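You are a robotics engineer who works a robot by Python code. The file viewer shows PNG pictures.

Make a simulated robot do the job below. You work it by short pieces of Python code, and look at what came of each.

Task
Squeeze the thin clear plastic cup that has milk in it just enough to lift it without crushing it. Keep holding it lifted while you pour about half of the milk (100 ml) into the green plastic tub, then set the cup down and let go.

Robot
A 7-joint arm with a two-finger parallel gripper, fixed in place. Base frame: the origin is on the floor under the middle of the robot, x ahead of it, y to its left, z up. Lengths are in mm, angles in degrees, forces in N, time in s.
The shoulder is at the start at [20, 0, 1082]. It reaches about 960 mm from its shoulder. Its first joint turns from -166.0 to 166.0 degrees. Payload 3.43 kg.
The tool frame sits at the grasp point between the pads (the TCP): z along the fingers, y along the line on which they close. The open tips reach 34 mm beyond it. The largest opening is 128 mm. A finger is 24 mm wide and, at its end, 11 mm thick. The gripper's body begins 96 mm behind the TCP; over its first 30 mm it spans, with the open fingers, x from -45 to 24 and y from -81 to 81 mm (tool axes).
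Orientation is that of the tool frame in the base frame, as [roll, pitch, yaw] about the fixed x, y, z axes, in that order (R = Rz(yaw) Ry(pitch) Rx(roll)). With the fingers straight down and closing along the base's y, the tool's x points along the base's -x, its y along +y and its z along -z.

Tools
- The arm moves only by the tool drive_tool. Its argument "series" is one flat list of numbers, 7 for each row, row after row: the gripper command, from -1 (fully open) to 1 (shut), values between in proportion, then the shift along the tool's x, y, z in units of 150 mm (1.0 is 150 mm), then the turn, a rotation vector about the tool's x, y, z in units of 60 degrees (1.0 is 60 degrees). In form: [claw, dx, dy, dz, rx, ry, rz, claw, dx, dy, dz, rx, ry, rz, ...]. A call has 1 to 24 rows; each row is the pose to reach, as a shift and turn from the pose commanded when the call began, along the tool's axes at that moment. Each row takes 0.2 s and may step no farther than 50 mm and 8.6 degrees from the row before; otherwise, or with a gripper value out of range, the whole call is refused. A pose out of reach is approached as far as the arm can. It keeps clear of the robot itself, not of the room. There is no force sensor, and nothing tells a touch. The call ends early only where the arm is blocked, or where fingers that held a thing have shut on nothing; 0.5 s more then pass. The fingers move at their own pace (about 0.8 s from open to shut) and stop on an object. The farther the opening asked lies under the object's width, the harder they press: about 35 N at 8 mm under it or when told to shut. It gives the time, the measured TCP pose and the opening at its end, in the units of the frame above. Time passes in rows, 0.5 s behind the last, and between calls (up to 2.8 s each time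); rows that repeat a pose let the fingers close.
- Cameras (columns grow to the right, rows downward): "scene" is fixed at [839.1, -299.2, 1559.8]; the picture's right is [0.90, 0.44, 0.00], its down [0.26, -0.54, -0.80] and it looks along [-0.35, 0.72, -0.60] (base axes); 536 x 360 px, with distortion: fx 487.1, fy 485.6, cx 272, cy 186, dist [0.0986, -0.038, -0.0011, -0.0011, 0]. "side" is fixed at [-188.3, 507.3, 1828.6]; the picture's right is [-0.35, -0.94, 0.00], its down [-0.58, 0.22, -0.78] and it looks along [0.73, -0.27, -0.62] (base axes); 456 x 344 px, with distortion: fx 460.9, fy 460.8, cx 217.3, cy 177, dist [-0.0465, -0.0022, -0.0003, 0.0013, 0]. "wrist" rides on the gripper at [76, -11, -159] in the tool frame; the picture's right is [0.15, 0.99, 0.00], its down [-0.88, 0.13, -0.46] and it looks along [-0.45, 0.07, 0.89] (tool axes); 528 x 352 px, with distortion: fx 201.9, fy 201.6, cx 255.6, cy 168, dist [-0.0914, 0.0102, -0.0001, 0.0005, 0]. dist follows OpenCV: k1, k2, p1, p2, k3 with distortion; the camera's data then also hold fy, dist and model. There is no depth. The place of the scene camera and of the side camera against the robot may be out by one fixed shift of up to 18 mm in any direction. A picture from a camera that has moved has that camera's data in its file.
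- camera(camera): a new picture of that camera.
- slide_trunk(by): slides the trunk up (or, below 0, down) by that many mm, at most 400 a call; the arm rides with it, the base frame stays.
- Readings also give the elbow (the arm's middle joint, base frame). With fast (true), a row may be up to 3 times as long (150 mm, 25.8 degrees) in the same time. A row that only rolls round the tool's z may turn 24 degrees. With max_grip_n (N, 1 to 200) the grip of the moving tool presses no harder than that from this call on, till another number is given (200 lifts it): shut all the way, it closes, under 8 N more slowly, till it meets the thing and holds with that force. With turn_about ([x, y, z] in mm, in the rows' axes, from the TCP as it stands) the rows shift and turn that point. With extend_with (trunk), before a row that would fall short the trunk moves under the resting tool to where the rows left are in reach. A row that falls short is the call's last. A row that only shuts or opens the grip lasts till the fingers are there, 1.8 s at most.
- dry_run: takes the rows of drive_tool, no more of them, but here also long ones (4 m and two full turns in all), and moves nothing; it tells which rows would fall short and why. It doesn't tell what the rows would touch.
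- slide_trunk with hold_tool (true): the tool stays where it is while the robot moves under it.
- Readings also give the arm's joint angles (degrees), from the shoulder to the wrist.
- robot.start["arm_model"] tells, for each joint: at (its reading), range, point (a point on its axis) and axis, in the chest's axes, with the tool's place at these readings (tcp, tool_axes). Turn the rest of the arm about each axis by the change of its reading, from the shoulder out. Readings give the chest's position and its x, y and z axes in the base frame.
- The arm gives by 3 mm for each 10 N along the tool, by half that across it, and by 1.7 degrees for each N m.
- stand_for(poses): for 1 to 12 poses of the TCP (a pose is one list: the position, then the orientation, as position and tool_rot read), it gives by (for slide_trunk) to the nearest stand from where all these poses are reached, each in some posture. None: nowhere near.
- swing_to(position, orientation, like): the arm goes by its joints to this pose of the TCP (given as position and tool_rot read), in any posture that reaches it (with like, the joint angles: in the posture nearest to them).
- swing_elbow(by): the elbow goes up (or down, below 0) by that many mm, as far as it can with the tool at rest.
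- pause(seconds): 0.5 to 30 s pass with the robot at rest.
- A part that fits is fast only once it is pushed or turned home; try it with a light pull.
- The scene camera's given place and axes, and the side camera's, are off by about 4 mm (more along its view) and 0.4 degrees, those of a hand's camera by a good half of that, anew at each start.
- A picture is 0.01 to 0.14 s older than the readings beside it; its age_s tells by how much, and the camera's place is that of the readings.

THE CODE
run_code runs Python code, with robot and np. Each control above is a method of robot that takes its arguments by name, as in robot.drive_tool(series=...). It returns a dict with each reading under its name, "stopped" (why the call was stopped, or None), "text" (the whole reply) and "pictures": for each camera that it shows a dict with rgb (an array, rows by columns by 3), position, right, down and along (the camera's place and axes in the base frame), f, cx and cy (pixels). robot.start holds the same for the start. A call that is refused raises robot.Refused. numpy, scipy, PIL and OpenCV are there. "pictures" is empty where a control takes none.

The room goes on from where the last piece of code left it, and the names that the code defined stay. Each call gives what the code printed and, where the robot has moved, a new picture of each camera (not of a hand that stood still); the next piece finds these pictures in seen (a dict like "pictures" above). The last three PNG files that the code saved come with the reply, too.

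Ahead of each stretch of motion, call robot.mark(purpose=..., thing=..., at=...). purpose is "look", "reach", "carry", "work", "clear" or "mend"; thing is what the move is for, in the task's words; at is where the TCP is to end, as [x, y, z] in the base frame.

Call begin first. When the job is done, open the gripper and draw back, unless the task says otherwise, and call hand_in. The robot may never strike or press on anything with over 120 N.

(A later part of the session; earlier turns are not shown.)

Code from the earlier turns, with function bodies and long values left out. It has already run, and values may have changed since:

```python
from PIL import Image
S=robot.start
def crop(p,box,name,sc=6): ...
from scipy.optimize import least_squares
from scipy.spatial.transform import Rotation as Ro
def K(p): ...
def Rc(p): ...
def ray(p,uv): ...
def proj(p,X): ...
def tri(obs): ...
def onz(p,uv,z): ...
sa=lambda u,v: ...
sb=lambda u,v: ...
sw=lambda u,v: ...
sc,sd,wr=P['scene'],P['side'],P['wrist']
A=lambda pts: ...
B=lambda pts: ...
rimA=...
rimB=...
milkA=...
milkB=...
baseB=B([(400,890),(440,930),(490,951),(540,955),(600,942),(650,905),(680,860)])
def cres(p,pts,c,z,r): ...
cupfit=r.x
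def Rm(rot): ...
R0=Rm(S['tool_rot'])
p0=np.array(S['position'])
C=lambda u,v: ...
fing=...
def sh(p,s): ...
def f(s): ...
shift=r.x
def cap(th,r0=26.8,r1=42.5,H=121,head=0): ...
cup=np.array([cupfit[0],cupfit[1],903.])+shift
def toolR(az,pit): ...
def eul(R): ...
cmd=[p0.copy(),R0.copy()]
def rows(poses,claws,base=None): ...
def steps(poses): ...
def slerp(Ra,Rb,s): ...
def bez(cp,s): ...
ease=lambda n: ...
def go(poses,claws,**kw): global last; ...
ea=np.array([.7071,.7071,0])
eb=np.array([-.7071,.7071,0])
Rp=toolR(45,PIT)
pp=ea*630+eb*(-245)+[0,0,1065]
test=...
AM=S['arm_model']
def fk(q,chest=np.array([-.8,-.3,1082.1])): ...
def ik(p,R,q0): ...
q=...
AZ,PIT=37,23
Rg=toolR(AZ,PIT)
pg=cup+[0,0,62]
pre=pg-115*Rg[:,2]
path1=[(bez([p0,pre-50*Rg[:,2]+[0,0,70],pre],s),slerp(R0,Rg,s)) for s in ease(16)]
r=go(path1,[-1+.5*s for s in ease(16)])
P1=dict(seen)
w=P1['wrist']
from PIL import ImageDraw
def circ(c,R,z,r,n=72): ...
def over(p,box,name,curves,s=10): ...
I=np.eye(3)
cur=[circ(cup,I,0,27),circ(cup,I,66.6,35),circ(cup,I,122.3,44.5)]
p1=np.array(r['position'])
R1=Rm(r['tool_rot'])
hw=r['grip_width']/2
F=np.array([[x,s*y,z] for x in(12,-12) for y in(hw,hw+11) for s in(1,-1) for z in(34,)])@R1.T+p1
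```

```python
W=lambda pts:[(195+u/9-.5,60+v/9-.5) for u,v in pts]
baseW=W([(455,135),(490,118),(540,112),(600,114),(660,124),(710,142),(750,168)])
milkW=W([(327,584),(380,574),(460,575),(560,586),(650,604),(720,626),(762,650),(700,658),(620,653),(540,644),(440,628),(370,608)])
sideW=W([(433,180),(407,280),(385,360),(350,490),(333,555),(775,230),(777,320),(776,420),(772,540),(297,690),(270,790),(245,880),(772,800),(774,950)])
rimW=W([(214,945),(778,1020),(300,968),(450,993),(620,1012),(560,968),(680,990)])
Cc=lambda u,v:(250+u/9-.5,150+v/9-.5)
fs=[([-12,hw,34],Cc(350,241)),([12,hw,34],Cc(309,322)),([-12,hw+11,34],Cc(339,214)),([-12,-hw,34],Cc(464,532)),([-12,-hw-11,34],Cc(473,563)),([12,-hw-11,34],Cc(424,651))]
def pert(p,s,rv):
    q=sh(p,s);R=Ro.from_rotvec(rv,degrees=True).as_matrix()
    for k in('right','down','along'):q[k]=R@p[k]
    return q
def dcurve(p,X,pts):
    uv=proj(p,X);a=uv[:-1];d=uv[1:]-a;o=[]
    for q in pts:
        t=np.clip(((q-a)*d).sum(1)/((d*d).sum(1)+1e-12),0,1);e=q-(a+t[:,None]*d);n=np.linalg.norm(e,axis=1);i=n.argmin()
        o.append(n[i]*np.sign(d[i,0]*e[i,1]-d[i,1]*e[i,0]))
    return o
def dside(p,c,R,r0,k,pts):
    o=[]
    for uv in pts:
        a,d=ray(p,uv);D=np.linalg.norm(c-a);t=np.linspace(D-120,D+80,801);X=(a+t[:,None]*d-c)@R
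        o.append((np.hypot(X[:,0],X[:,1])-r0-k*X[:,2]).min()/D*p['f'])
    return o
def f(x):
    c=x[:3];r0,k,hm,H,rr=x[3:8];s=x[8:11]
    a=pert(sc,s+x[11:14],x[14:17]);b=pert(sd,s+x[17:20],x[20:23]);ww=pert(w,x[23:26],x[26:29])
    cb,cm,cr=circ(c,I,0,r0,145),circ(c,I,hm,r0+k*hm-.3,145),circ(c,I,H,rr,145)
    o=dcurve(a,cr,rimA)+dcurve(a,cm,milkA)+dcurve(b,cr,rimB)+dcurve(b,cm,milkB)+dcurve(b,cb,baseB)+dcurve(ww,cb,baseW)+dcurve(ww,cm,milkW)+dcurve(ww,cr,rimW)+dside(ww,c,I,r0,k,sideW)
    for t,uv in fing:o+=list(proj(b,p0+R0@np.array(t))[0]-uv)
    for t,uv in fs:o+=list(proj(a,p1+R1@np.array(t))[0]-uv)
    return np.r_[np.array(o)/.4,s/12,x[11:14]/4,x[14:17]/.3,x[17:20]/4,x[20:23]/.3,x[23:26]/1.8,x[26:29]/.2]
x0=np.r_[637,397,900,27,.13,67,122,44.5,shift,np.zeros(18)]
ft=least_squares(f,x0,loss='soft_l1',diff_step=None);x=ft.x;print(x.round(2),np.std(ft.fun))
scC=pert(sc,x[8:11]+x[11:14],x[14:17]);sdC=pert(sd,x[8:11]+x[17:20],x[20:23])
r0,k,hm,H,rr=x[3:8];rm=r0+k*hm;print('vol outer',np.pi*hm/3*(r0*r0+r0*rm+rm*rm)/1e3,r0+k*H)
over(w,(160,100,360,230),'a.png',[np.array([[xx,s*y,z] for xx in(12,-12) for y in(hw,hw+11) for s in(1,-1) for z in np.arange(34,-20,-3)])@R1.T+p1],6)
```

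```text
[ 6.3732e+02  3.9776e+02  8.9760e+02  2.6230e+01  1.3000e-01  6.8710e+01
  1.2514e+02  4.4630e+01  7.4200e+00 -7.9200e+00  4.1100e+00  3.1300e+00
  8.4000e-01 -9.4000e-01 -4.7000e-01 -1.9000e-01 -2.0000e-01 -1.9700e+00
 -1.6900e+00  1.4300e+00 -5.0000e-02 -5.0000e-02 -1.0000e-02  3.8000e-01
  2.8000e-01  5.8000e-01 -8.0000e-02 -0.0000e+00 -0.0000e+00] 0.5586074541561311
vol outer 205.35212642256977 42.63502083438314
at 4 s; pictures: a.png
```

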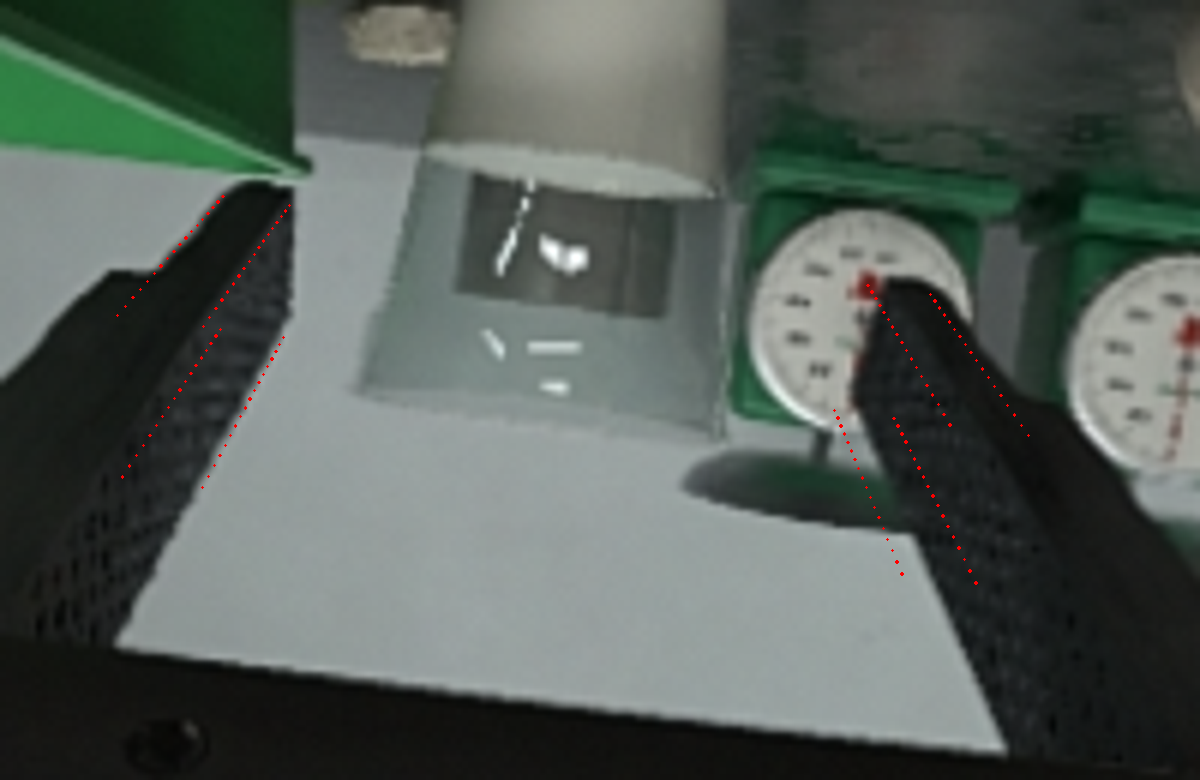

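```python
Wf=lambda u,v:(160+u/6-.5,100+v/6-.5)
fw=[([12,hw+1,34],Wf(886,276)),([12,hw+9.5,34],Wf(928,281)),([-12,hw+1,34],Wf(853,395)),([12,-hw-1,34],Wf(294,188)),([12,-hw-9.5,34],Wf(245,182)),([-12,-hw-1,34],Wf(292,312))]
def f2(x):
    ww=pert(w,x[23:26],x[26:29]);o=[]
    for t,uv in fw:o+=list(proj(ww,p1+R1@np.array(t))[0]-uv)
    return np.r_[f(x),np.array(o)/.5]
np.set_printoptions(suppress=True)
ft=least_squares(f2,x,loss='soft_l1');x=ft.x;print(x.round(3),ft.fun[-12:].round(1))
scC=pert(sc,x[8:11]+x[11:14],x[14:17]);sdC=pert(sd,x[8:11]+x[17:20],x[20:23])
wS,wR=R1.T@x[23:26],R1.T@x[26:29]
cup=x[:3].copy();r0,k,hm,H,rr=x[3:8];rm=r0+k*hm;print('vol outer',np.pi*hm/3*(r0*r0+r0*rm+rm*rm)/1e3,r0+k*H)
AB=np.array([ea,eb,[0,0,1]]).T
for z in (969,972):
    print(z)
    for nm,pts in dict(far=[(130,537),(350,482),(620,420)],right=[(840,585)],near=[(890,800),(310,968)],left=[(170,890),(60,620)]).items():
        print(' sc',nm,(np.array([onz(scC,sa(*q),z) for q in pts])@AB)[:,:2].round().tolist())
    for nm,pts in dict(far=[(430,425),(620,492),(810,560)],right=[(400,235)],near=[(580,120),(1010,252)],left=[(1040,315),(900,545)]).items():
        print(' sd',nm,(np.array([onz(sdC,sb(*q),z) for q in pts])@AB)[:,:2].round().tolist())
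print('cup',cup@AB)
pg=cup+[0,0,63]
for t in ([12,-60,34],[-12,-60,34],[12,-66,-15],[12,-70,-96],[24,-81,-96],[96,-30,-159]):print(t,((pg+Rg@t)@AB).round())
```

```text
[637.558 395.616 900.134  26.122   0.131  68.547 124.75   44.458   8.991
  -7.089   0.725   2.009   0.614  -0.558  -0.3    -0.21   -0.073  -1.028
  -1.357   0.642  -0.092  -0.191  -0.228   0.863  -1.088   2.85   -0.131
  -0.046  -0.076] [-0.1 -1.1  1.9 -0.4 -0.6  1.   0.5  0.3 -0.2  0.  -0.9  3.3]
vol outer 203.3745753016991 42.49884001666814
969
 sc far [[558.0, -234.0], [640.0, -233.0], [745.0, -234.0]]
 sc right [[777.0, -333.0]]
 sc near [[743.0, -418.0], [554.0, -418.0]]
 sc left [[525.0, -379.0], [524.0, -264.0]]
 sd far [[713.0, -245.0], [632.0, -243.0], [555.0, -241.0]]
 sd right [[777.0, -333.0]]
 sd near [[745.0, -427.0], [550.0, -424.0]]
 sd left [[526.0, -395.0], [528.0, -261.0]]
972
 sc far [[557.0, -237.0], [639.0, -236.0], [744.0, -237.0]]
 sc right [[775.0, -336.0]]
 sc near [[741.0, -420.0], [553.0, -420.0]]
 sc left [[524.0, -381.0], [524.0, -266.0]]
 sd far [[711.0, -242.0], [631.0, -241.0], [553.0, -239.0]]
 sd right [[775.0, -331.0]]
 sd near [[743.0, -424.0], [549.0, -421.0]]
 sd left [[525.0, -392.0], [527.0, -259.0]]
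cup [ 730.5577407  -171.07721478  900.13438679]
[12, -60, 34] [ 749. -234.  939.]
[-12, -60, 34] [ 758. -236.  961.]
[12, -66, -15] [ 703. -234.  958.]
[12, -70, -96] [ 629. -227.  990.]
[24, -81, -96] [ 622. -238.  979.]
[96, -30, -159] [ 544. -175.  937.]
at 4 s; pictures: none, as the robot has not moved
```

```python
Rg=toolR(39,PIT);pg=cup+[0,0,63]-7*Rg[:,2]
pa,Ra=cmd[0].copy(),cmd[1].copy()
path2=[(bez([pa,pg-55*Rg[:,2],pg],s),slerp(Ra,Rg,s)) for s in ease(9)]
cl=1-2*85/128
robot.mark(purpose='reach',thing='clear plastic cup with milk',at=[float(v) for v in pg.round()])
r=go(path2,cl,max_grip_n=3)
print(pg,eul(Rg))
```

```text
t: 5.8
position: [635.1, 391.7, 966.3]
tool_rot: [179.5, 66.9, -141.7]
grip_width: 84.6
joint angles: [-37.8, 42.1, -10.7, 102.6, -20.3, -33.7, 20.4]
elbow: [234.1, 161.5, 1323.5]
joints allow a turn about the tool's z of: [310.0, -300.0]
trunk travel left (down, up): [-145.0, 179.0]
chest position: [-0.8, -0.3, 1082.0]
chest axes: [[1.0, 0.0, 0.0], [0.0, 1.0, 0.0], [0.0, 0.0, 1.0]] None
[632.55073898 391.56122048 965.86950469] [-180.   67. -141.]
at 6 s; pictures: scene, wrist, side
```

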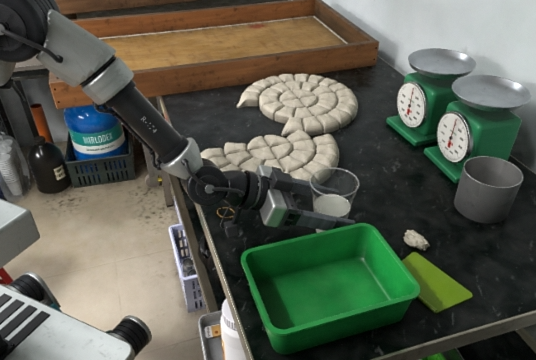

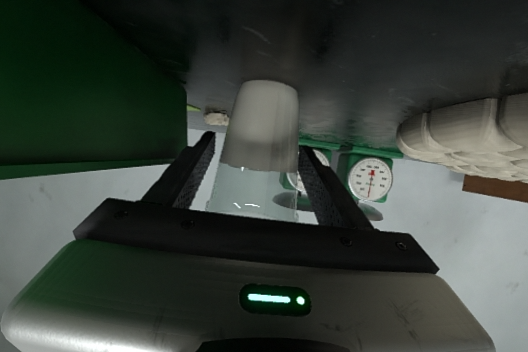

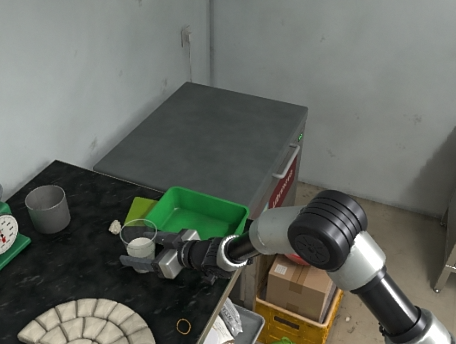

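```python
P2=dict(seen);r2=r
def wcal(p,rd):
    R=Rm(rd['tool_rot']);return pert(p,R@wS,R@wR)
w2=wcal(P2['wrist'],r2)
p2=np.array(r2['position']);R2=Rm(r2['tool_rot']);hw2=r2['grip_width']/2
print('cam in tool',R2.T@(P2['wrist']['position']-p2),R1.T@(w['position']-p1),R0.T@(wr['position']-p0))
print('cup in tool',R2.T@(cup+[0,0,76]-p2))
cur=[circ(cup,I,0,r0),circ(cup,I,hm,r0+k*hm),circ(cup,I,H,rr)]
F=np.array([[xx,s*y,z] for xx in(12,-12) for y in(hw2+1,) for s in(1,-1) for z in np.arange(34,-20,-3)])@R2.T+p2
over(w2,(180,70,340,235),'a.png',cur+[F],7)
crop(w2,(180,70,340,235),'b.png',7)
s2=dict(sdC,rgb=P2['side']['rgb'])
over(s2,(105,205,205,285),'c.png',cur+[F],11)
```

```text
cam in tool [  77.43171398  -11.18429678 -159.21008503] [  77.79676771  -10.31535957 -157.50021045] [  76.5  -11.7 -159.9]
cup in tool [-10.75507375   1.54843119   0.16227142]
at 6 s; pictures: a.png, b.png, c.png
```

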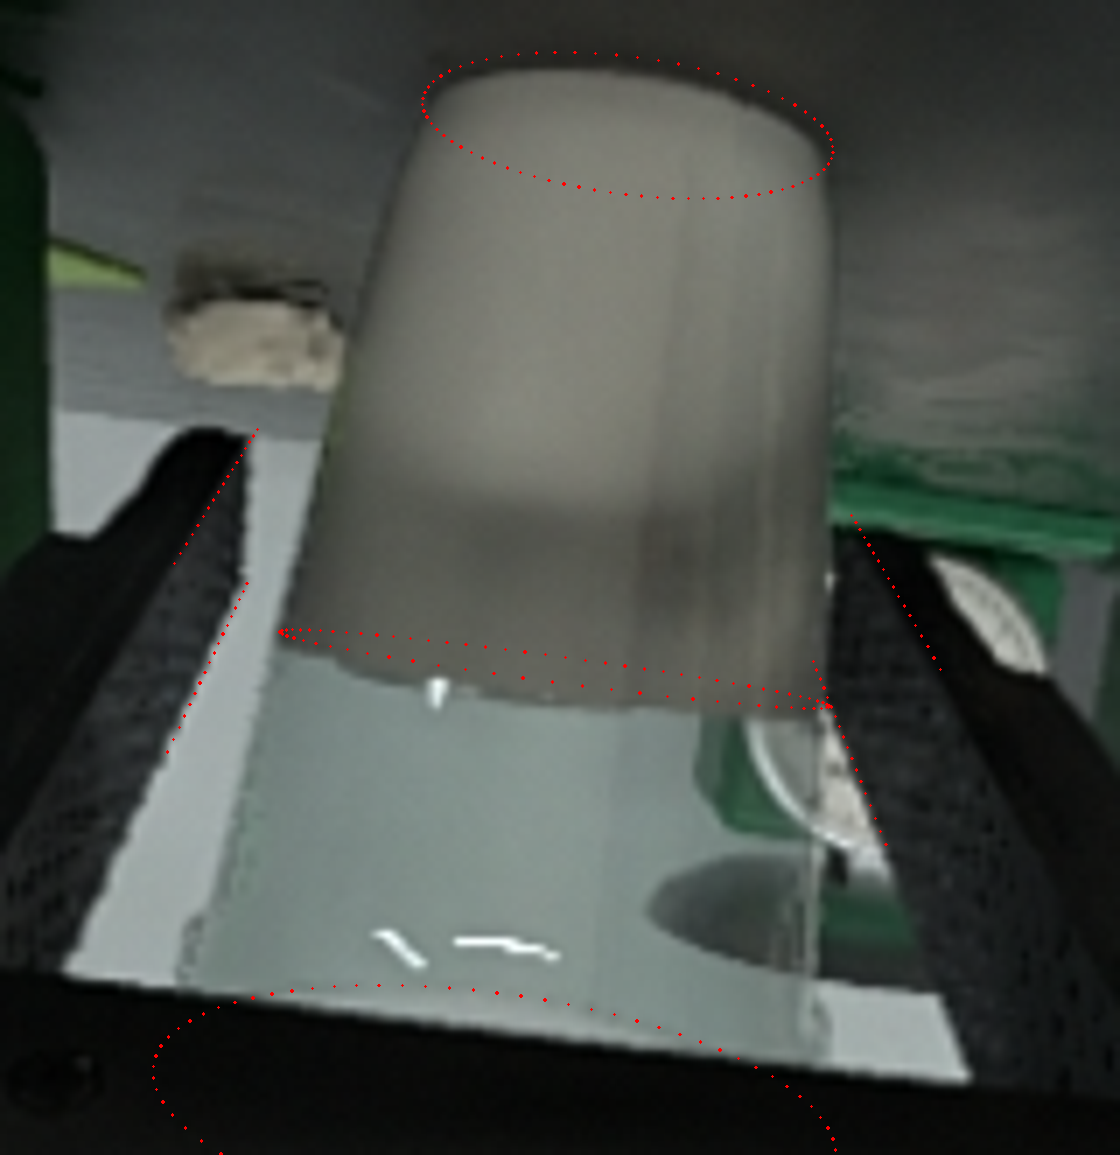

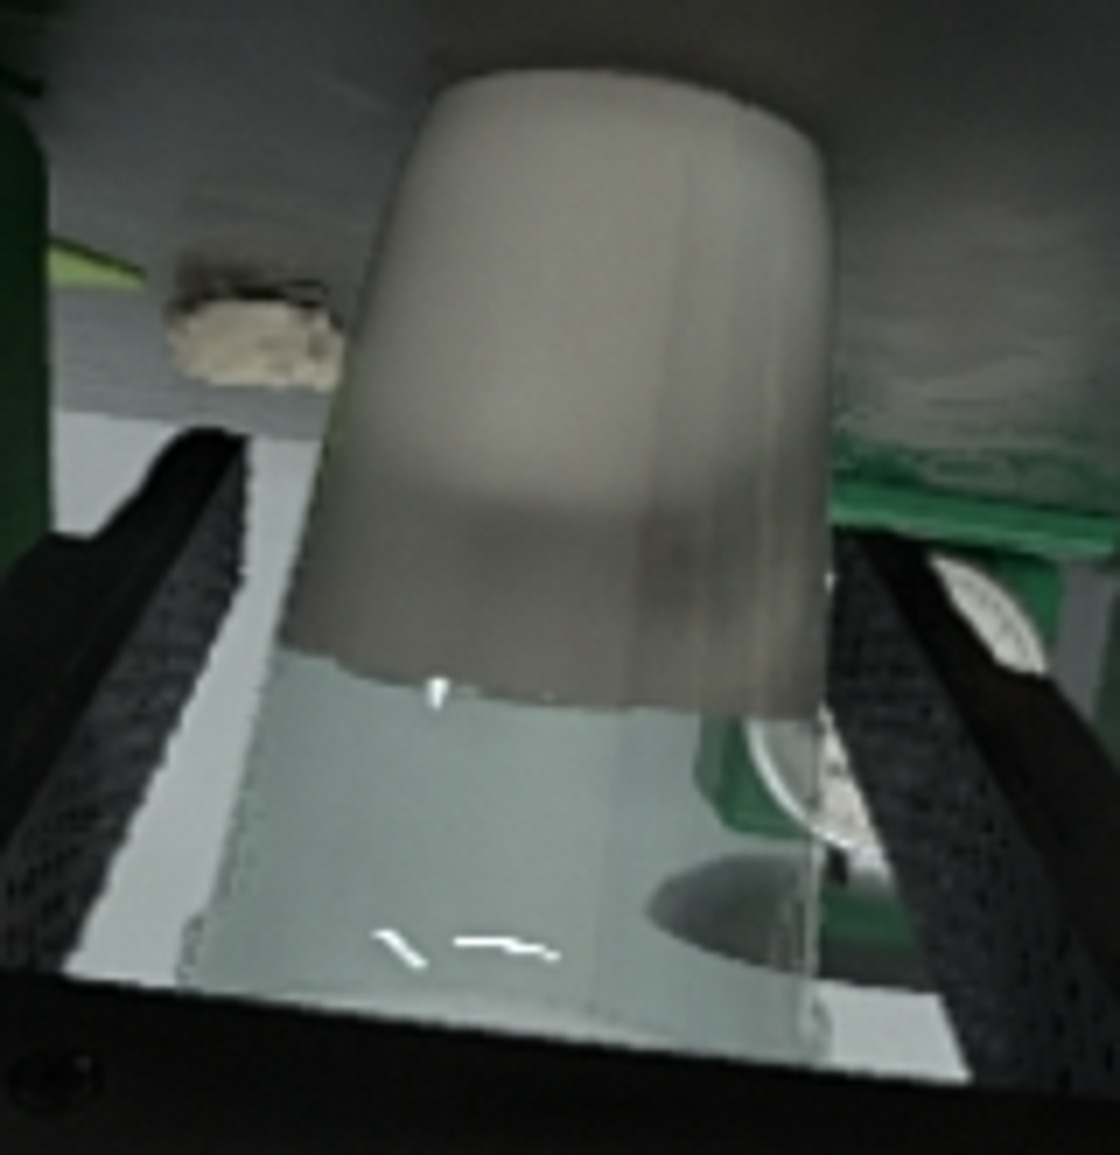

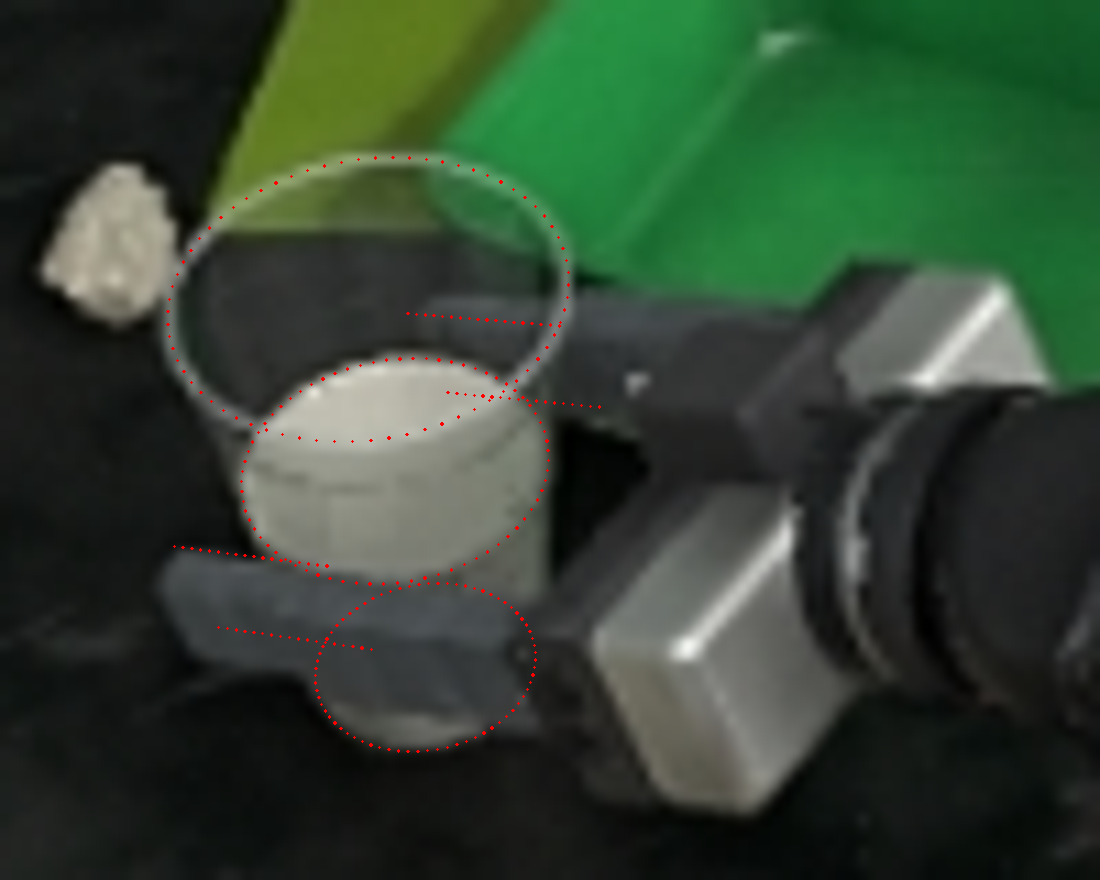

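```python
pg=pg+1.3*Rg[:,1]
robot.mark(purpose='work',thing='squeeze the clear plastic cup gently',at=[float(v) for v in pg.round()])
r=go([(pg,Rg),(pg,Rg)],[1-2*80/128,1],max_grip_n=3)
```

```text
t: 6.8
position: [633.6, 393.8, 965.9]
tool_rot: [179.5, 66.9, -141.7]
grip_width: 72.8
joint angles: [-38.1, 42.1, -10.8, 102.5, -19.9, -33.6, 20.3]
elbow: [235.6, 159.1, 1322.8]
joints allow a turn about the tool's z of: [310.0, -300.0]
trunk travel left (down, up): [-145.0, 179.0]
chest position: [-0.8, -0.3, 1082.0]
chest axes: [[1.0, 0.0, 0.0], [0.0, 1.0, 0.0], [0.0, 0.0, 1.0]] None
at 7 s; pictures: scene, wrist, side
```

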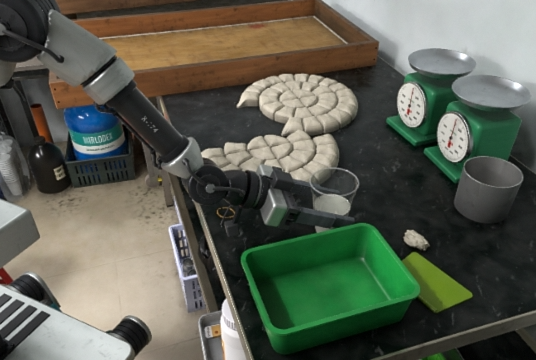

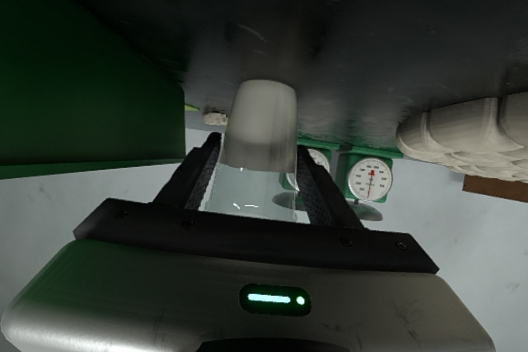

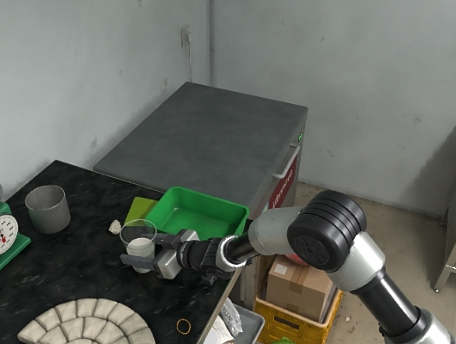

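```python
P3=dict(seen);r3=r
robot.mark(purpose='carry',thing='clear plastic cup with milk',at=[float(v) for v in (pg+[0,0,25]).round()])
r=go([(pg+[0,0,25*s],Rg) for s in [0]+ease(5)],1,max_grip_n=3)
w4=robot.camera(camera='wrist')['pictures']['wrist']
def pair(pa,pb,box,name,s=5):
    a=np.hstack([p['rgb'][box[1]:box[3],box[0]:box[2]] for p in(pa,pb)]);im=Image.fromarray(a);im.resize((im.width*s,im.height*s),Image.BICUBIC).save(name)
pair(P3['wrist'],w4,(185,70,335,235),'a.png')
```

```text
t: 8.8
position: [633.0, 394.3, 991.1]
tool_rot: [180.0, 67.1, -140.9]
grip_width: 70.9
joint angles: [-37.3, 38.9, -9.8, 103.0, -22.0, -31.2, 21.1]
elbow: [227.0, 148.0, 1341.5]
joints allow a turn about the tool's z of: [310.0, -300.0]
trunk travel left (down, up): [-145.0, 179.0]
chest position: [-0.7, -0.2, 1082.0]
chest axes: [[1.0, 0.0, -0.0002], [0.0, 1.0, -0.0001], [0.0002, 0.0001, 1.0]] None
at 9 s; pictures: scene, wrist, side, a.png
```

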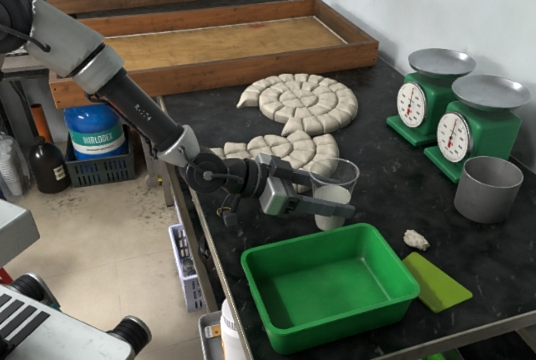

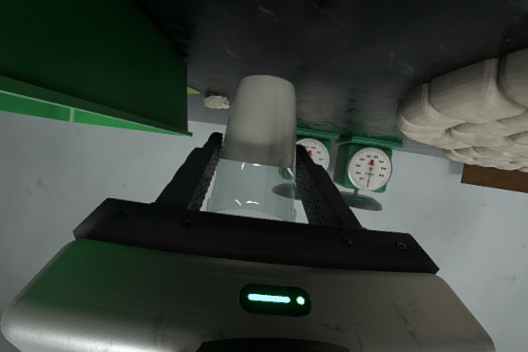

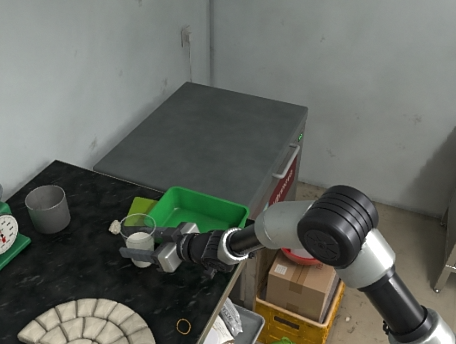

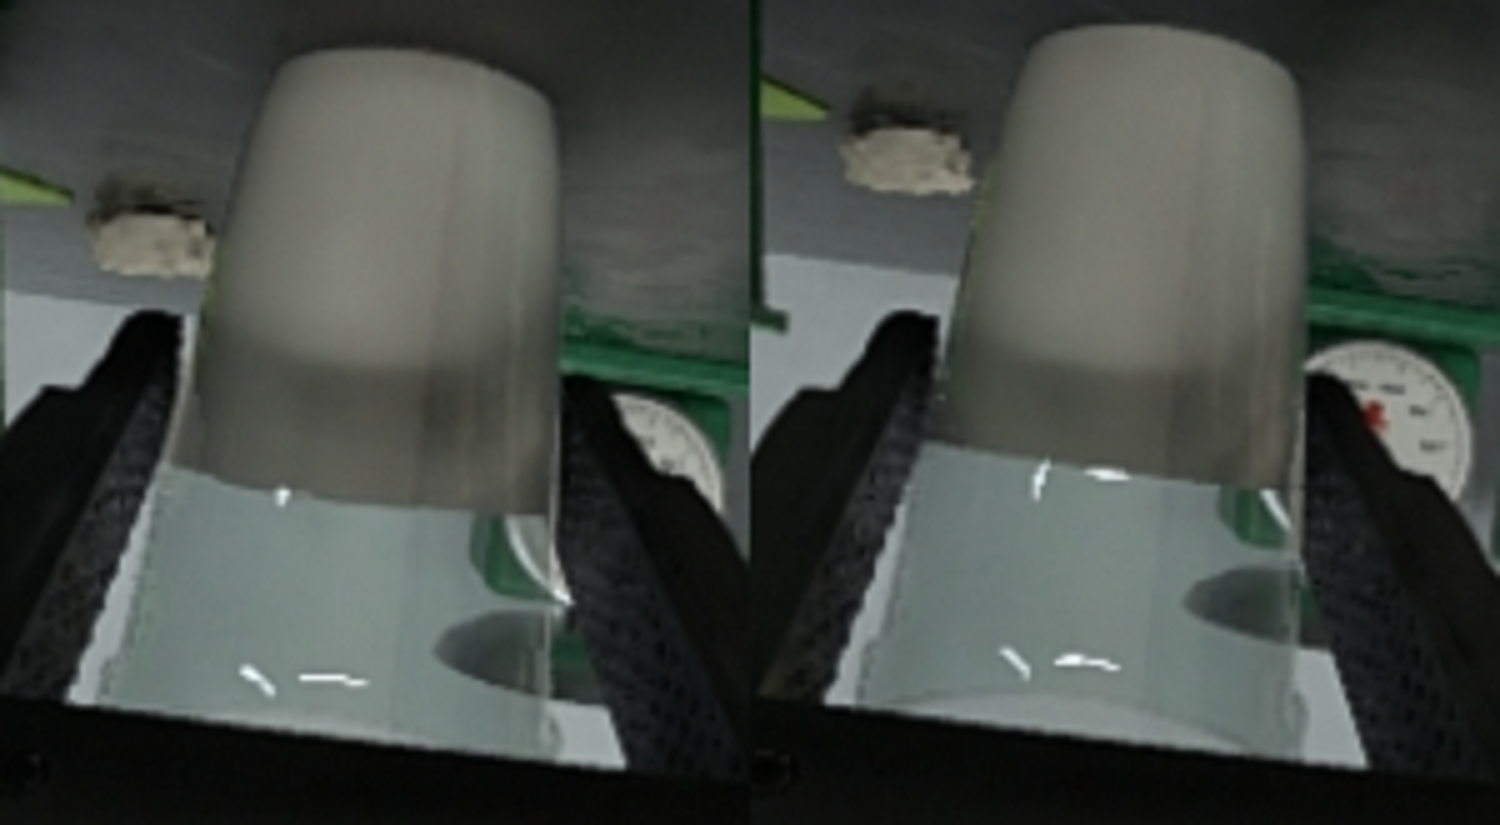

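```python
P4=dict(seen);r4=r
r=robot.pause(seconds=1.0);print(r['text'])
w5=robot.camera(camera='wrist')['pictures']['wrist']
pair(w4,w5,(185,70,335,235),'a.png')
def prof(p,c0,c1,v0,v1): return p['rgb'][v0:v1,c0:c1].astype(float).mean((1,2)).round()
for p in (P3['wrist'],w4,P4['wrist'],w5):print(prof(p,258,264,70,86),prof(p,255,263,160,174))
```

```text
t: 9.8
position: [632.6, 393.9, 990.8]
tool_rot: [180.0, 67.1, -140.9]
grip_width: 70.9
joint angles: [-37.3, 38.9, -9.8, 103.1, -22.0, -31.3, 21.1]
elbow: [223.5, 150.0, 1338.8]
trunk travel left (down, up): [-145.0, 179.0]
chest position: [-0.7, -0.2, 1082.0]
chest axes: [[1.0, 0.0, -0.0002], [0.0, 1.0, -0.0001], [0.0002, 0.0001, 1.0]]
[ 40.  40.  39.  39.  37.  36.  34.  33.  35.  53.  91. 100. 101. 103.
 105. 108.] [ 86.  87.  87.  88.  88.  88.  88.  89.  90.  88.  93. 125. 136. 136.]
[ 36.  35.  36.  37.  44.  93. 104. 103. 103. 104. 105. 106. 107. 108.
 109. 110.] [ 78.  78.  76.  96. 156. 187. 126. 126. 128. 128. 128. 127. 127. 127.]
[ 35.  35.  36.  37.  43.  93. 103. 102. 103. 104. 105. 107. 107. 108.
 108. 110.] [ 79.  78.  76.  96. 157. 187. 126. 126. 128. 128. 128. 127. 127. 127.]
[ 36.  36.  37.  37.  45.  94. 106. 104. 104. 106. 107. 109. 108. 110.
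 111. 112.] [ 81.  81.  80.  80. 103. 159. 132. 130. 130. 130. 131. 130. 130. 130.]
at 10 s; pictures: scene, wrist, side, a.png
```

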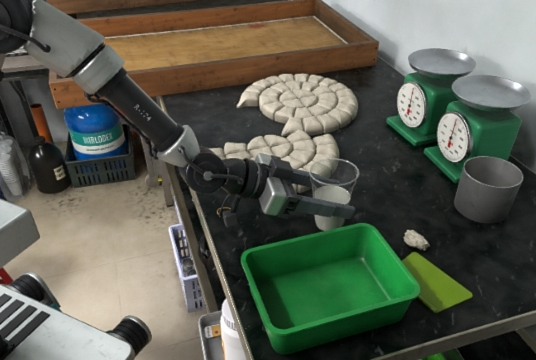

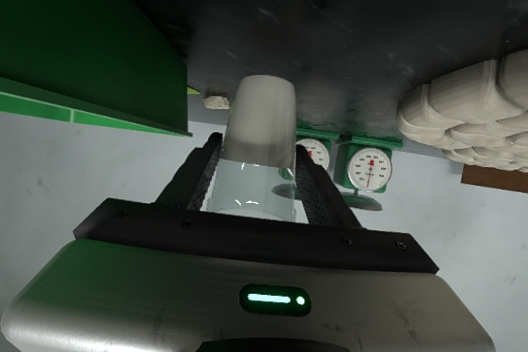

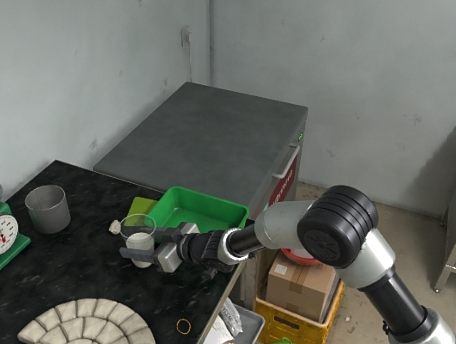

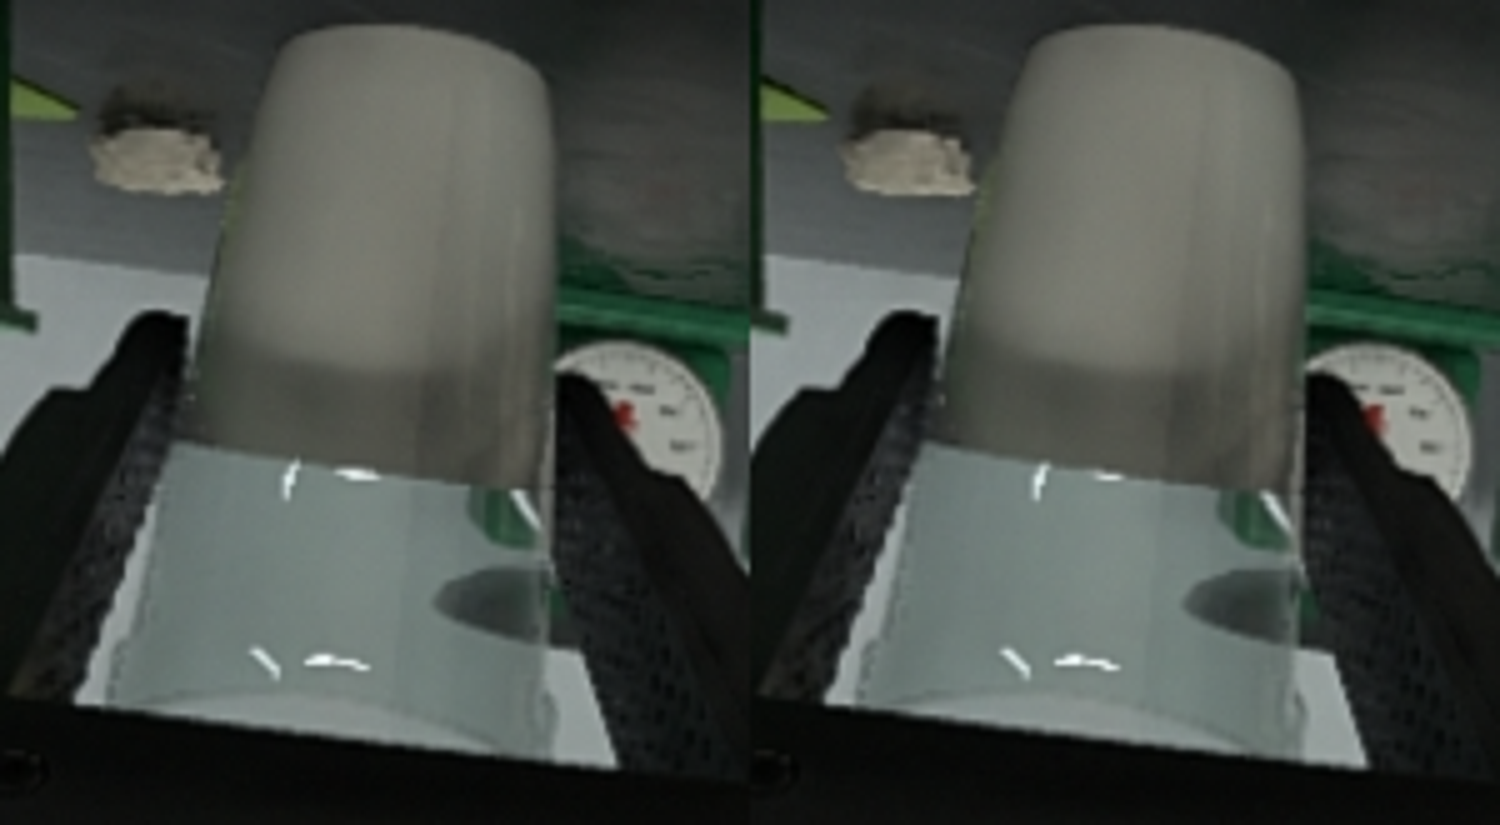

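```python
P5=dict(seen);r5=r
Rct=Rg.T@Ro.from_euler('z',39,degrees=True).as_matrix()   # cup axes in tool (x forward,y left,z up)
ct=Rg.T@(cup-[0,0,4.5]-np.array([632.8,393.8,966]))
lip_t=ct+Rct@[0,-rr,H];print(ct,lip_t)
g=lambda a,b,n:np.linspace(a,b,n)
box=lambda X,Y,Z:np.array(np.meshgrid(X,Y,Z)).reshape(3,-1).T
t=g(0,2*np.pi,24)
parts=dict(body=box(g(-45,24,8),g(-81,81,17),g(-170,-96,9)),fing=box(g(-12,12,3),[-54,-36,36,54],g(-96,34,14)),
 wrist=np.vstack([np.c_[50*np.cos(t),50*np.sin(t),np.full(24,z)] for z in g(-300,-170,14)]),cam=box(g(55,100,4),g(-35,12,4),g(-195,-145,4)),
 cup=np.vstack([circ(ct,Rct,z,r0+k*z+(2 if z>120 else 0),24) for z in g(0,H,14)]))
tub=np.vstack([box(g(524,775,60),[b],[973]) for b in(-238,-248,-411,-421)]+[box([a],g(-421,-238,45),[973]) for a in(524,534,765,775)]+[box(g(524,775,60),[-240],g(900,965,8))])@AB.T
from scipy.spatial import cKDTree
T=cKDTree(tub)
def clear(p,R): return {n:int(T.query(X@R.T+p)[0].min()) for n,X in parts.items()}
AZP=43;hP=np.array([np.cos(np.radians(AZP)),np.sin(np.radians(AZP)),0]);Rp=toolR(AZP,PIT)
def tiltR(th): return Ro.from_rotvec(hP*np.radians(th)).as_matrix()@Rp
def pourpose(th,lip):
    R=tiltR(th);return AB@np.array(lip,float)-R@lip_t,R
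for lip in ([625,-335,1040],[610,-335,1035],[640,-335,1045],[690,-335,1030]):
    for th in (45,50,56,62,68,72):
        p,R=pourpose(th,lip);print(lip,th,(p@AB).round(),clear(p,R))
for th in range(52,74,1):print(th,round(cap(th,r0-.3,r0+k*H-.3,H-.5),1))
```

```text
[62.8803934  -1.58299342 31.95011861] [-51.95296858 -46.04081561 -16.79375161]
[625, -335, 1040] 45 [ 623. -264. 1034.] {'body': 14, 'fing': 31, 'wrist': 92, 'cam': 69, 'cup': 1}
[625, -335, 1040] 50 [ 623. -264. 1040.] {'body': 15, 'fing': 32, 'wrist': 92, 'cam': 72, 'cup': 6}
[625, -335, 1040] 56 [ 623. -264. 1048.] {'body': 16, 'fing': 31, 'wrist': 92, 'cam': 75, 'cup': 18}
[625, -335, 1040] 62 [ 623. -265. 1055.] {'body': 17, 'fing': 31, 'wrist': 91, 'cam': 78, 'cup': 30}
[625, -335, 1040] 68 [ 623. -267. 1062.] {'body': 20, 'fing': 35, 'wrist': 91, 'cam': 82, 'cup': 42}
[625, -335, 1040] 72 [ 622. -269. 1067.] {'body': 21, 'fing': 38, 'wrist': 90, 'cam': 84, 'cup': 50}
[610, -335, 1035] 45 [ 608. -264. 1029.] {'body': 19, 'fing': 28, 'wrist': 100, 'cam': 80, 'cup': 1}
[610, -335, 1035] 50 [ 608. -264. 1035.] {'body': 19, 'fing': 28, 'wrist': 100, 'cam': 82, 'cup': 3}
[610, -335, 1035] 56 [ 608. -264. 1043.] {'body': 19, 'fing': 29, 'wrist': 100, 'cam': 84, 'cup': 14}
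[610, -335, 1035] 62 [ 608. -265. 1050.] {'body': 20, 'fing': 28, 'wrist': 99, 'cam': 87, 'cup': 26}
[610, -335, 1035] 68 [ 608. -267. 1057.] {'body': 21, 'fing': 30, 'wrist': 98, 'cam': 90, 'cup': 37}
[610, -335, 1035] 72 [ 607. -269. 1062.] {'body': 22, 'fing': 33, 'wrist': 97, 'cam': 92, 'cup': 45}
[640, -335, 1045] 45 [ 638. -264. 1039.] {'body': 20, 'fing': 34, 'wrist': 85, 'cam': 59, 'cup': 4}
[640, -335, 1045] 50 [ 638. -264. 1045.] {'body': 20, 'fing': 35, 'wrist': 86, 'cam': 61, 'cup': 11}
[640, -335, 1045] 56 [ 638. -264. 1053.] {'body': 21, 'fing': 34, 'wrist': 86, 'cam': 65, 'cup': 23}
[640, -335, 1045] 62 [ 638. -265. 1060.] {'body': 23, 'fing': 35, 'wrist': 86, 'cam': 70, 'cup': 35}
[640, -335, 1045] 68 [ 638. -267. 1067.] {'body': 25, 'fing': 39, 'wrist': 85, 'cam': 75, 'cup': 47}
[640, -335, 1045] 72 [ 637. -269. 1072.] {'body': 27, 'fing': 42, 'wrist': 85, 'cam': 79, 'cup': 55}
[690, -335, 1030] 45 [ 688. -264. 1024.] {'body': 20, 'fing': 26, 'wrist': 50, 'cam': 8, 'cup': 2}
[690, -335, 1030] 50 [ 688. -264. 1030.] {'body': 19, 'fing': 25, 'wrist': 52, 'cam': 11, 'cup': 4}
[690, -335, 1030] 56 [ 688. -264. 1038.] {'body': 18, 'fing': 27, 'wrist': 53, 'cam': 18, 'cup': 10}
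[690, -335, 1030] 62 [ 688. -265. 1045.] {'body': 18, 'fing': 25, 'wrist': 54, 'cam': 26, 'cup': 21}
[690, -335, 1030] 68 [ 688. -267. 1052.] {'body': 18, 'fing': 26, 'wrist': 55, 'cam': 34, 'cup': 32}
[690, -335, 1030] 72 [ 687. -269. 1057.] {'body': 18, 'fing': 29, 'wrist': 55, 'cam': 40, 'cup': 40}
52 221.4
53 214.6
54 207.5
55 200.3
56 192.9
57 185.2
58 177.2
59 169.0
60 160.5
61 151.7
62 142.6
63 133.3
64 124.1
65 114.9
66 105.7
67 96.8
68 88.0
69 79.4
70 71.0
71 62.9
72 55.1
73 47.6
at 10 s; pictures: none, as the robot has not moved
```

```python
def PP(th): return pourpose(th,[637,-328,np.interp(th,[40,48,56,62,70],[1072,1062,1051,1046,1044])])
pe,Re=PP(48);pa,Ra=cmd[0].copy(),cmd[1].copy()
sm=lambda u:(lambda v:v*v*(3-2*v))(np.clip(u,0,1))
def carry(u,pa):
    s=sm(u/0.85)
    p=bez([pa,[pa[0],pa[1],1075],[pa[0],pa[1],1092],[pe[0],pe[1],1080],pe],s)
    az=39+(AZP-39)*s;h=np.array([np.cos(np.radians(az)),np.sin(np.radians(az)),0])
    return p,Ro.from_rotvec(h*np.radians(48*sm((u-.3)/.7))).as_matrix()@toolR(az,PIT)
path3=[carry((i+1)/24,pa) for i in range(24)]
cs=[clear(*q) for q in path3]
for q,c,s_ in zip(path3,cs,steps(path3)):print((q[0]@AB).round(),c,s_)
dr=robot.dry_run(series=rows(path3,1));print(dr['text'])
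if min(min(c.values()) for c in cs)>=15 and 'every row' in dr['text']:
    robot.mark(purpose='carry',thing='cup with milk to the green tub',at=[float(v) for v in pe.round()])
    r=go(path3,1,max_grip_n=3);print(pe,eul(Re))
```

```text
[ 724. -169.  993.] {'body': 35, 'fing': 13, 'wrist': 74, 'cam': 51, 'cup': 34} (2.3, 0.0)
[ 724. -169. 1000.] {'body': 42, 'fing': 12, 'wrist': 79, 'cam': 51, 'cup': 34} (6.5, 0.1)
[ 724. -169. 1009.] {'body': 51, 'fing': 17, 'wrist': 86, 'cam': 51, 'cup': 36} (9.6, 0.1)
[ 724. -169. 1021.] {'body': 63, 'fing': 26, 'wrist': 95, 'cam': 52, 'cup': 37} (11.5, 0.2)
[ 723. -170. 1033.] {'body': 75, 'fing': 37, 'wrist': 104, 'cam': 55, 'cup': 38} (12.3, 0.2)
[ 722. -172. 1045.] {'body': 87, 'fing': 48, 'wrist': 113, 'cam': 59, 'cup': 38} (12.2, 0.2)
[ 719. -175. 1056.] {'body': 98, 'fing': 58, 'wrist': 121, 'cam': 64, 'cup': 37} (11.5, 0.3)
[ 714. -179. 1065.] {'body': 106, 'fing': 67, 'wrist': 127, 'cam': 67, 'cup': 37} (11.2, 0.4)
[ 707. -186. 1071.] {'body': 111, 'fing': 72, 'wrist': 130, 'cam': 69, 'cup': 37} (11.6, 1.3)
[ 698. -195. 1076.] {'body': 114, 'fing': 75, 'wrist': 130, 'cam': 69, 'cup': 36} (13.0, 2.0)
[ 688. -205. 1078.] {'body': 114, 'fing': 75, 'wrist': 129, 'cam': 68, 'cup': 34} (14.5, 2.7)
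[ 677. -215. 1078.] {'body': 113, 'fing': 74, 'wrist': 128, 'cam': 68, 'cup': 32} (15.5, 3.3)
[ 666. -226. 1077.] {'body': 104, 'fing': 72, 'wrist': 127, 'cam': 69, 'cup': 29} (15.5, 3.7)
[ 656. -236. 1075.] {'body': 94, 'fing': 69, 'wrist': 127, 'cam': 71, 'cup': 26} (14.3, 4.0)
[ 647. -244. 1072.] {'body': 84, 'fing': 66, 'wrist': 125, 'cam': 72, 'cup': 23} (12.1, 4.2)
[ 641. -250. 1069.] {'body': 74, 'fing': 63, 'wrist': 122, 'cam': 74, 'cup': 20} (9.2, 4.3)
[ 637. -254. 1065.] {'body': 65, 'fing': 59, 'wrist': 119, 'cam': 74, 'cup': 18} (6.2, 4.2)
[ 635. -256. 1063.] {'body': 57, 'fing': 55, 'wrist': 115, 'cam': 73, 'cup': 16} (3.8, 4.1)
[ 635. -257. 1061.] {'body': 50, 'fing': 51, 'wrist': 111, 'cam': 72, 'cup': 15} (2.1, 3.8)
[ 635. -257. 1060.] {'body': 45, 'fing': 47, 'wrist': 108, 'cam': 72, 'cup': 17} (1.0, 3.4)
[ 635. -257. 1060.] {'body': 41, 'fing': 44, 'wrist': 105, 'cam': 72, 'cup': 19} (0.1, 2.8)
[ 635. -257. 1060.] {'body': 39, 'fing': 42, 'wrist': 103, 'cam': 72, 'cup': 22} (0.0, 2.2)
[ 635. -257. 1060.] {'body': 37, 'fing': 41, 'wrist': 102, 'cam': 72, 'cup': 23} (0.0, 1.4)
[ 635. -257. 1060.] {'body': 36, 'fing': 41, 'wrist': 101, 'cam': 72, 'cup': 24} (0.0, 0.5)
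every row is in reach
at 10 s; pictures: scene, wrist, side
```

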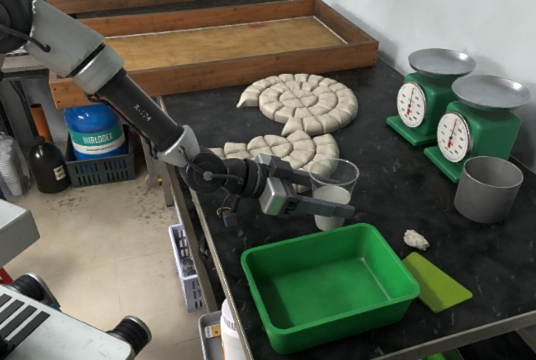

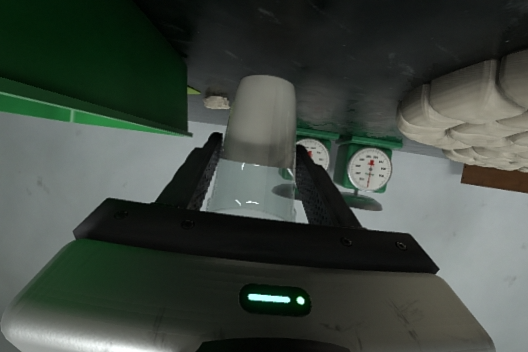

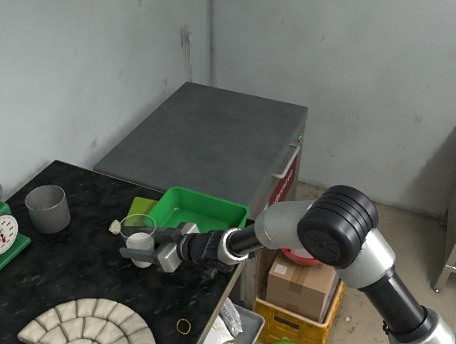

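```python
def carry(u,pa):
    s=sm(u/0.9)
    p=bez([pa,[pa[0],pa[1],1080],[pa[0],pa[1],1098],[pe[0],pe[1],1088],pe],s)
    az=39+(AZP-39)*s;h=np.array([np.cos(np.radians(az)),np.sin(np.radians(az)),0])
    return p,Ro.from_rotvec(h*np.radians(48*sm((u-.3)/.7))).as_matrix()@toolR(az,PIT)
path3=[carry((i+1)/24,pa) for i in range(24)]
print([clear(*q)['cup'] for q in path3])
robot.mark(purpose='carry',thing='cup with milk to the green tub',at=[float(v) for v in pe.round()])
r=go(path3,1,max_grip_n=3);print(pe,eul(Re))
w6=robot.camera(camera='wrist')['pictures']['wrist']
pair(w5,w6,(185,70,335,235),'a.png')
```

```text
[34, 34, 35, 37, 38, 38, 38, 39, 41, 42, 41, 39, 36, 33, 30, 27, 23, 20, 18, 18, 20, 22, 23, 24]
t: 15.2
position: [631.5, 266.9, 1060.0]
tool_rot: [109.4, 38.0, 162.8]
grip_width: 71.5
joint angles: [1.8, 34.6, 10.7, 103.3, -75.5, -50.2, 90.7]
elbow: [251.3, -0.7, 1360.5]
joints allow a turn about the tool's z of: [80.0, -270.0]
trunk travel left (down, up): [-145.0, 179.0]
chest position: [-0.7, -0.3, 1081.8]
chest axes: [[1.0, 0.0, -0.0002], [0.0, 1.0, 0.0], [0.0002, 0.0, 1.0]] None
[ 630.23704186  267.28168548 1059.82445885] [109.3826821   38.02010657 162.73445509]
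at 15 s; pictures: scene, wrist, side, a.png
```

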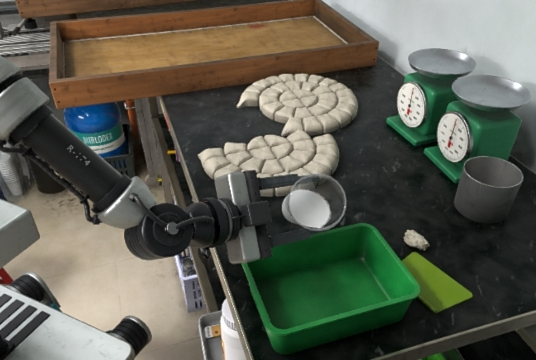

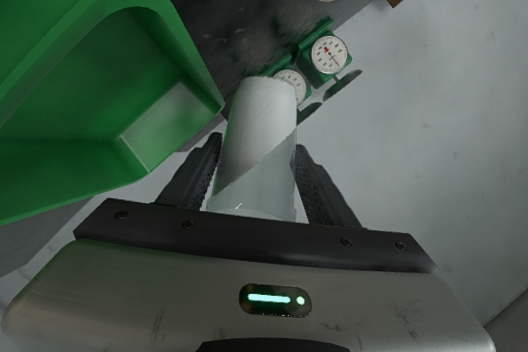

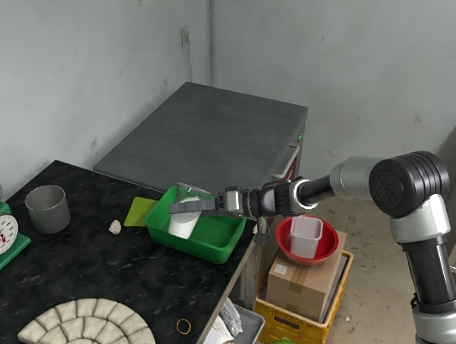

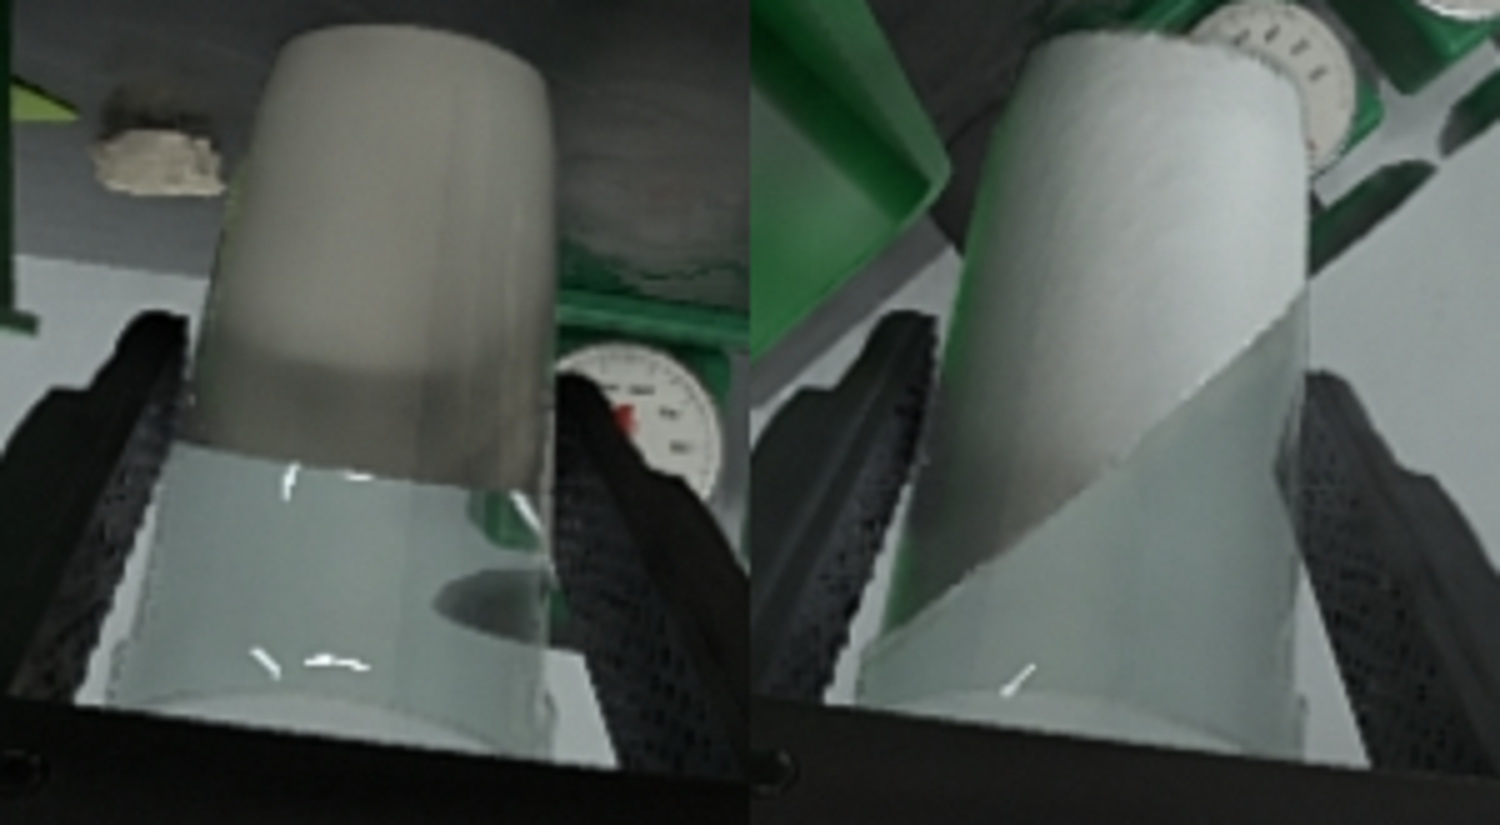

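```python
P6=dict(seen);r6=r
bx=(185,65,325,230)
crop(w5,bx,'a.png',7);crop(w6,bx,'b.png',7);crop(P6['scene'],(255,160,365,260),'c.png',10)
```

```text
at 15 s; pictures: a.png, b.png, c.png
```

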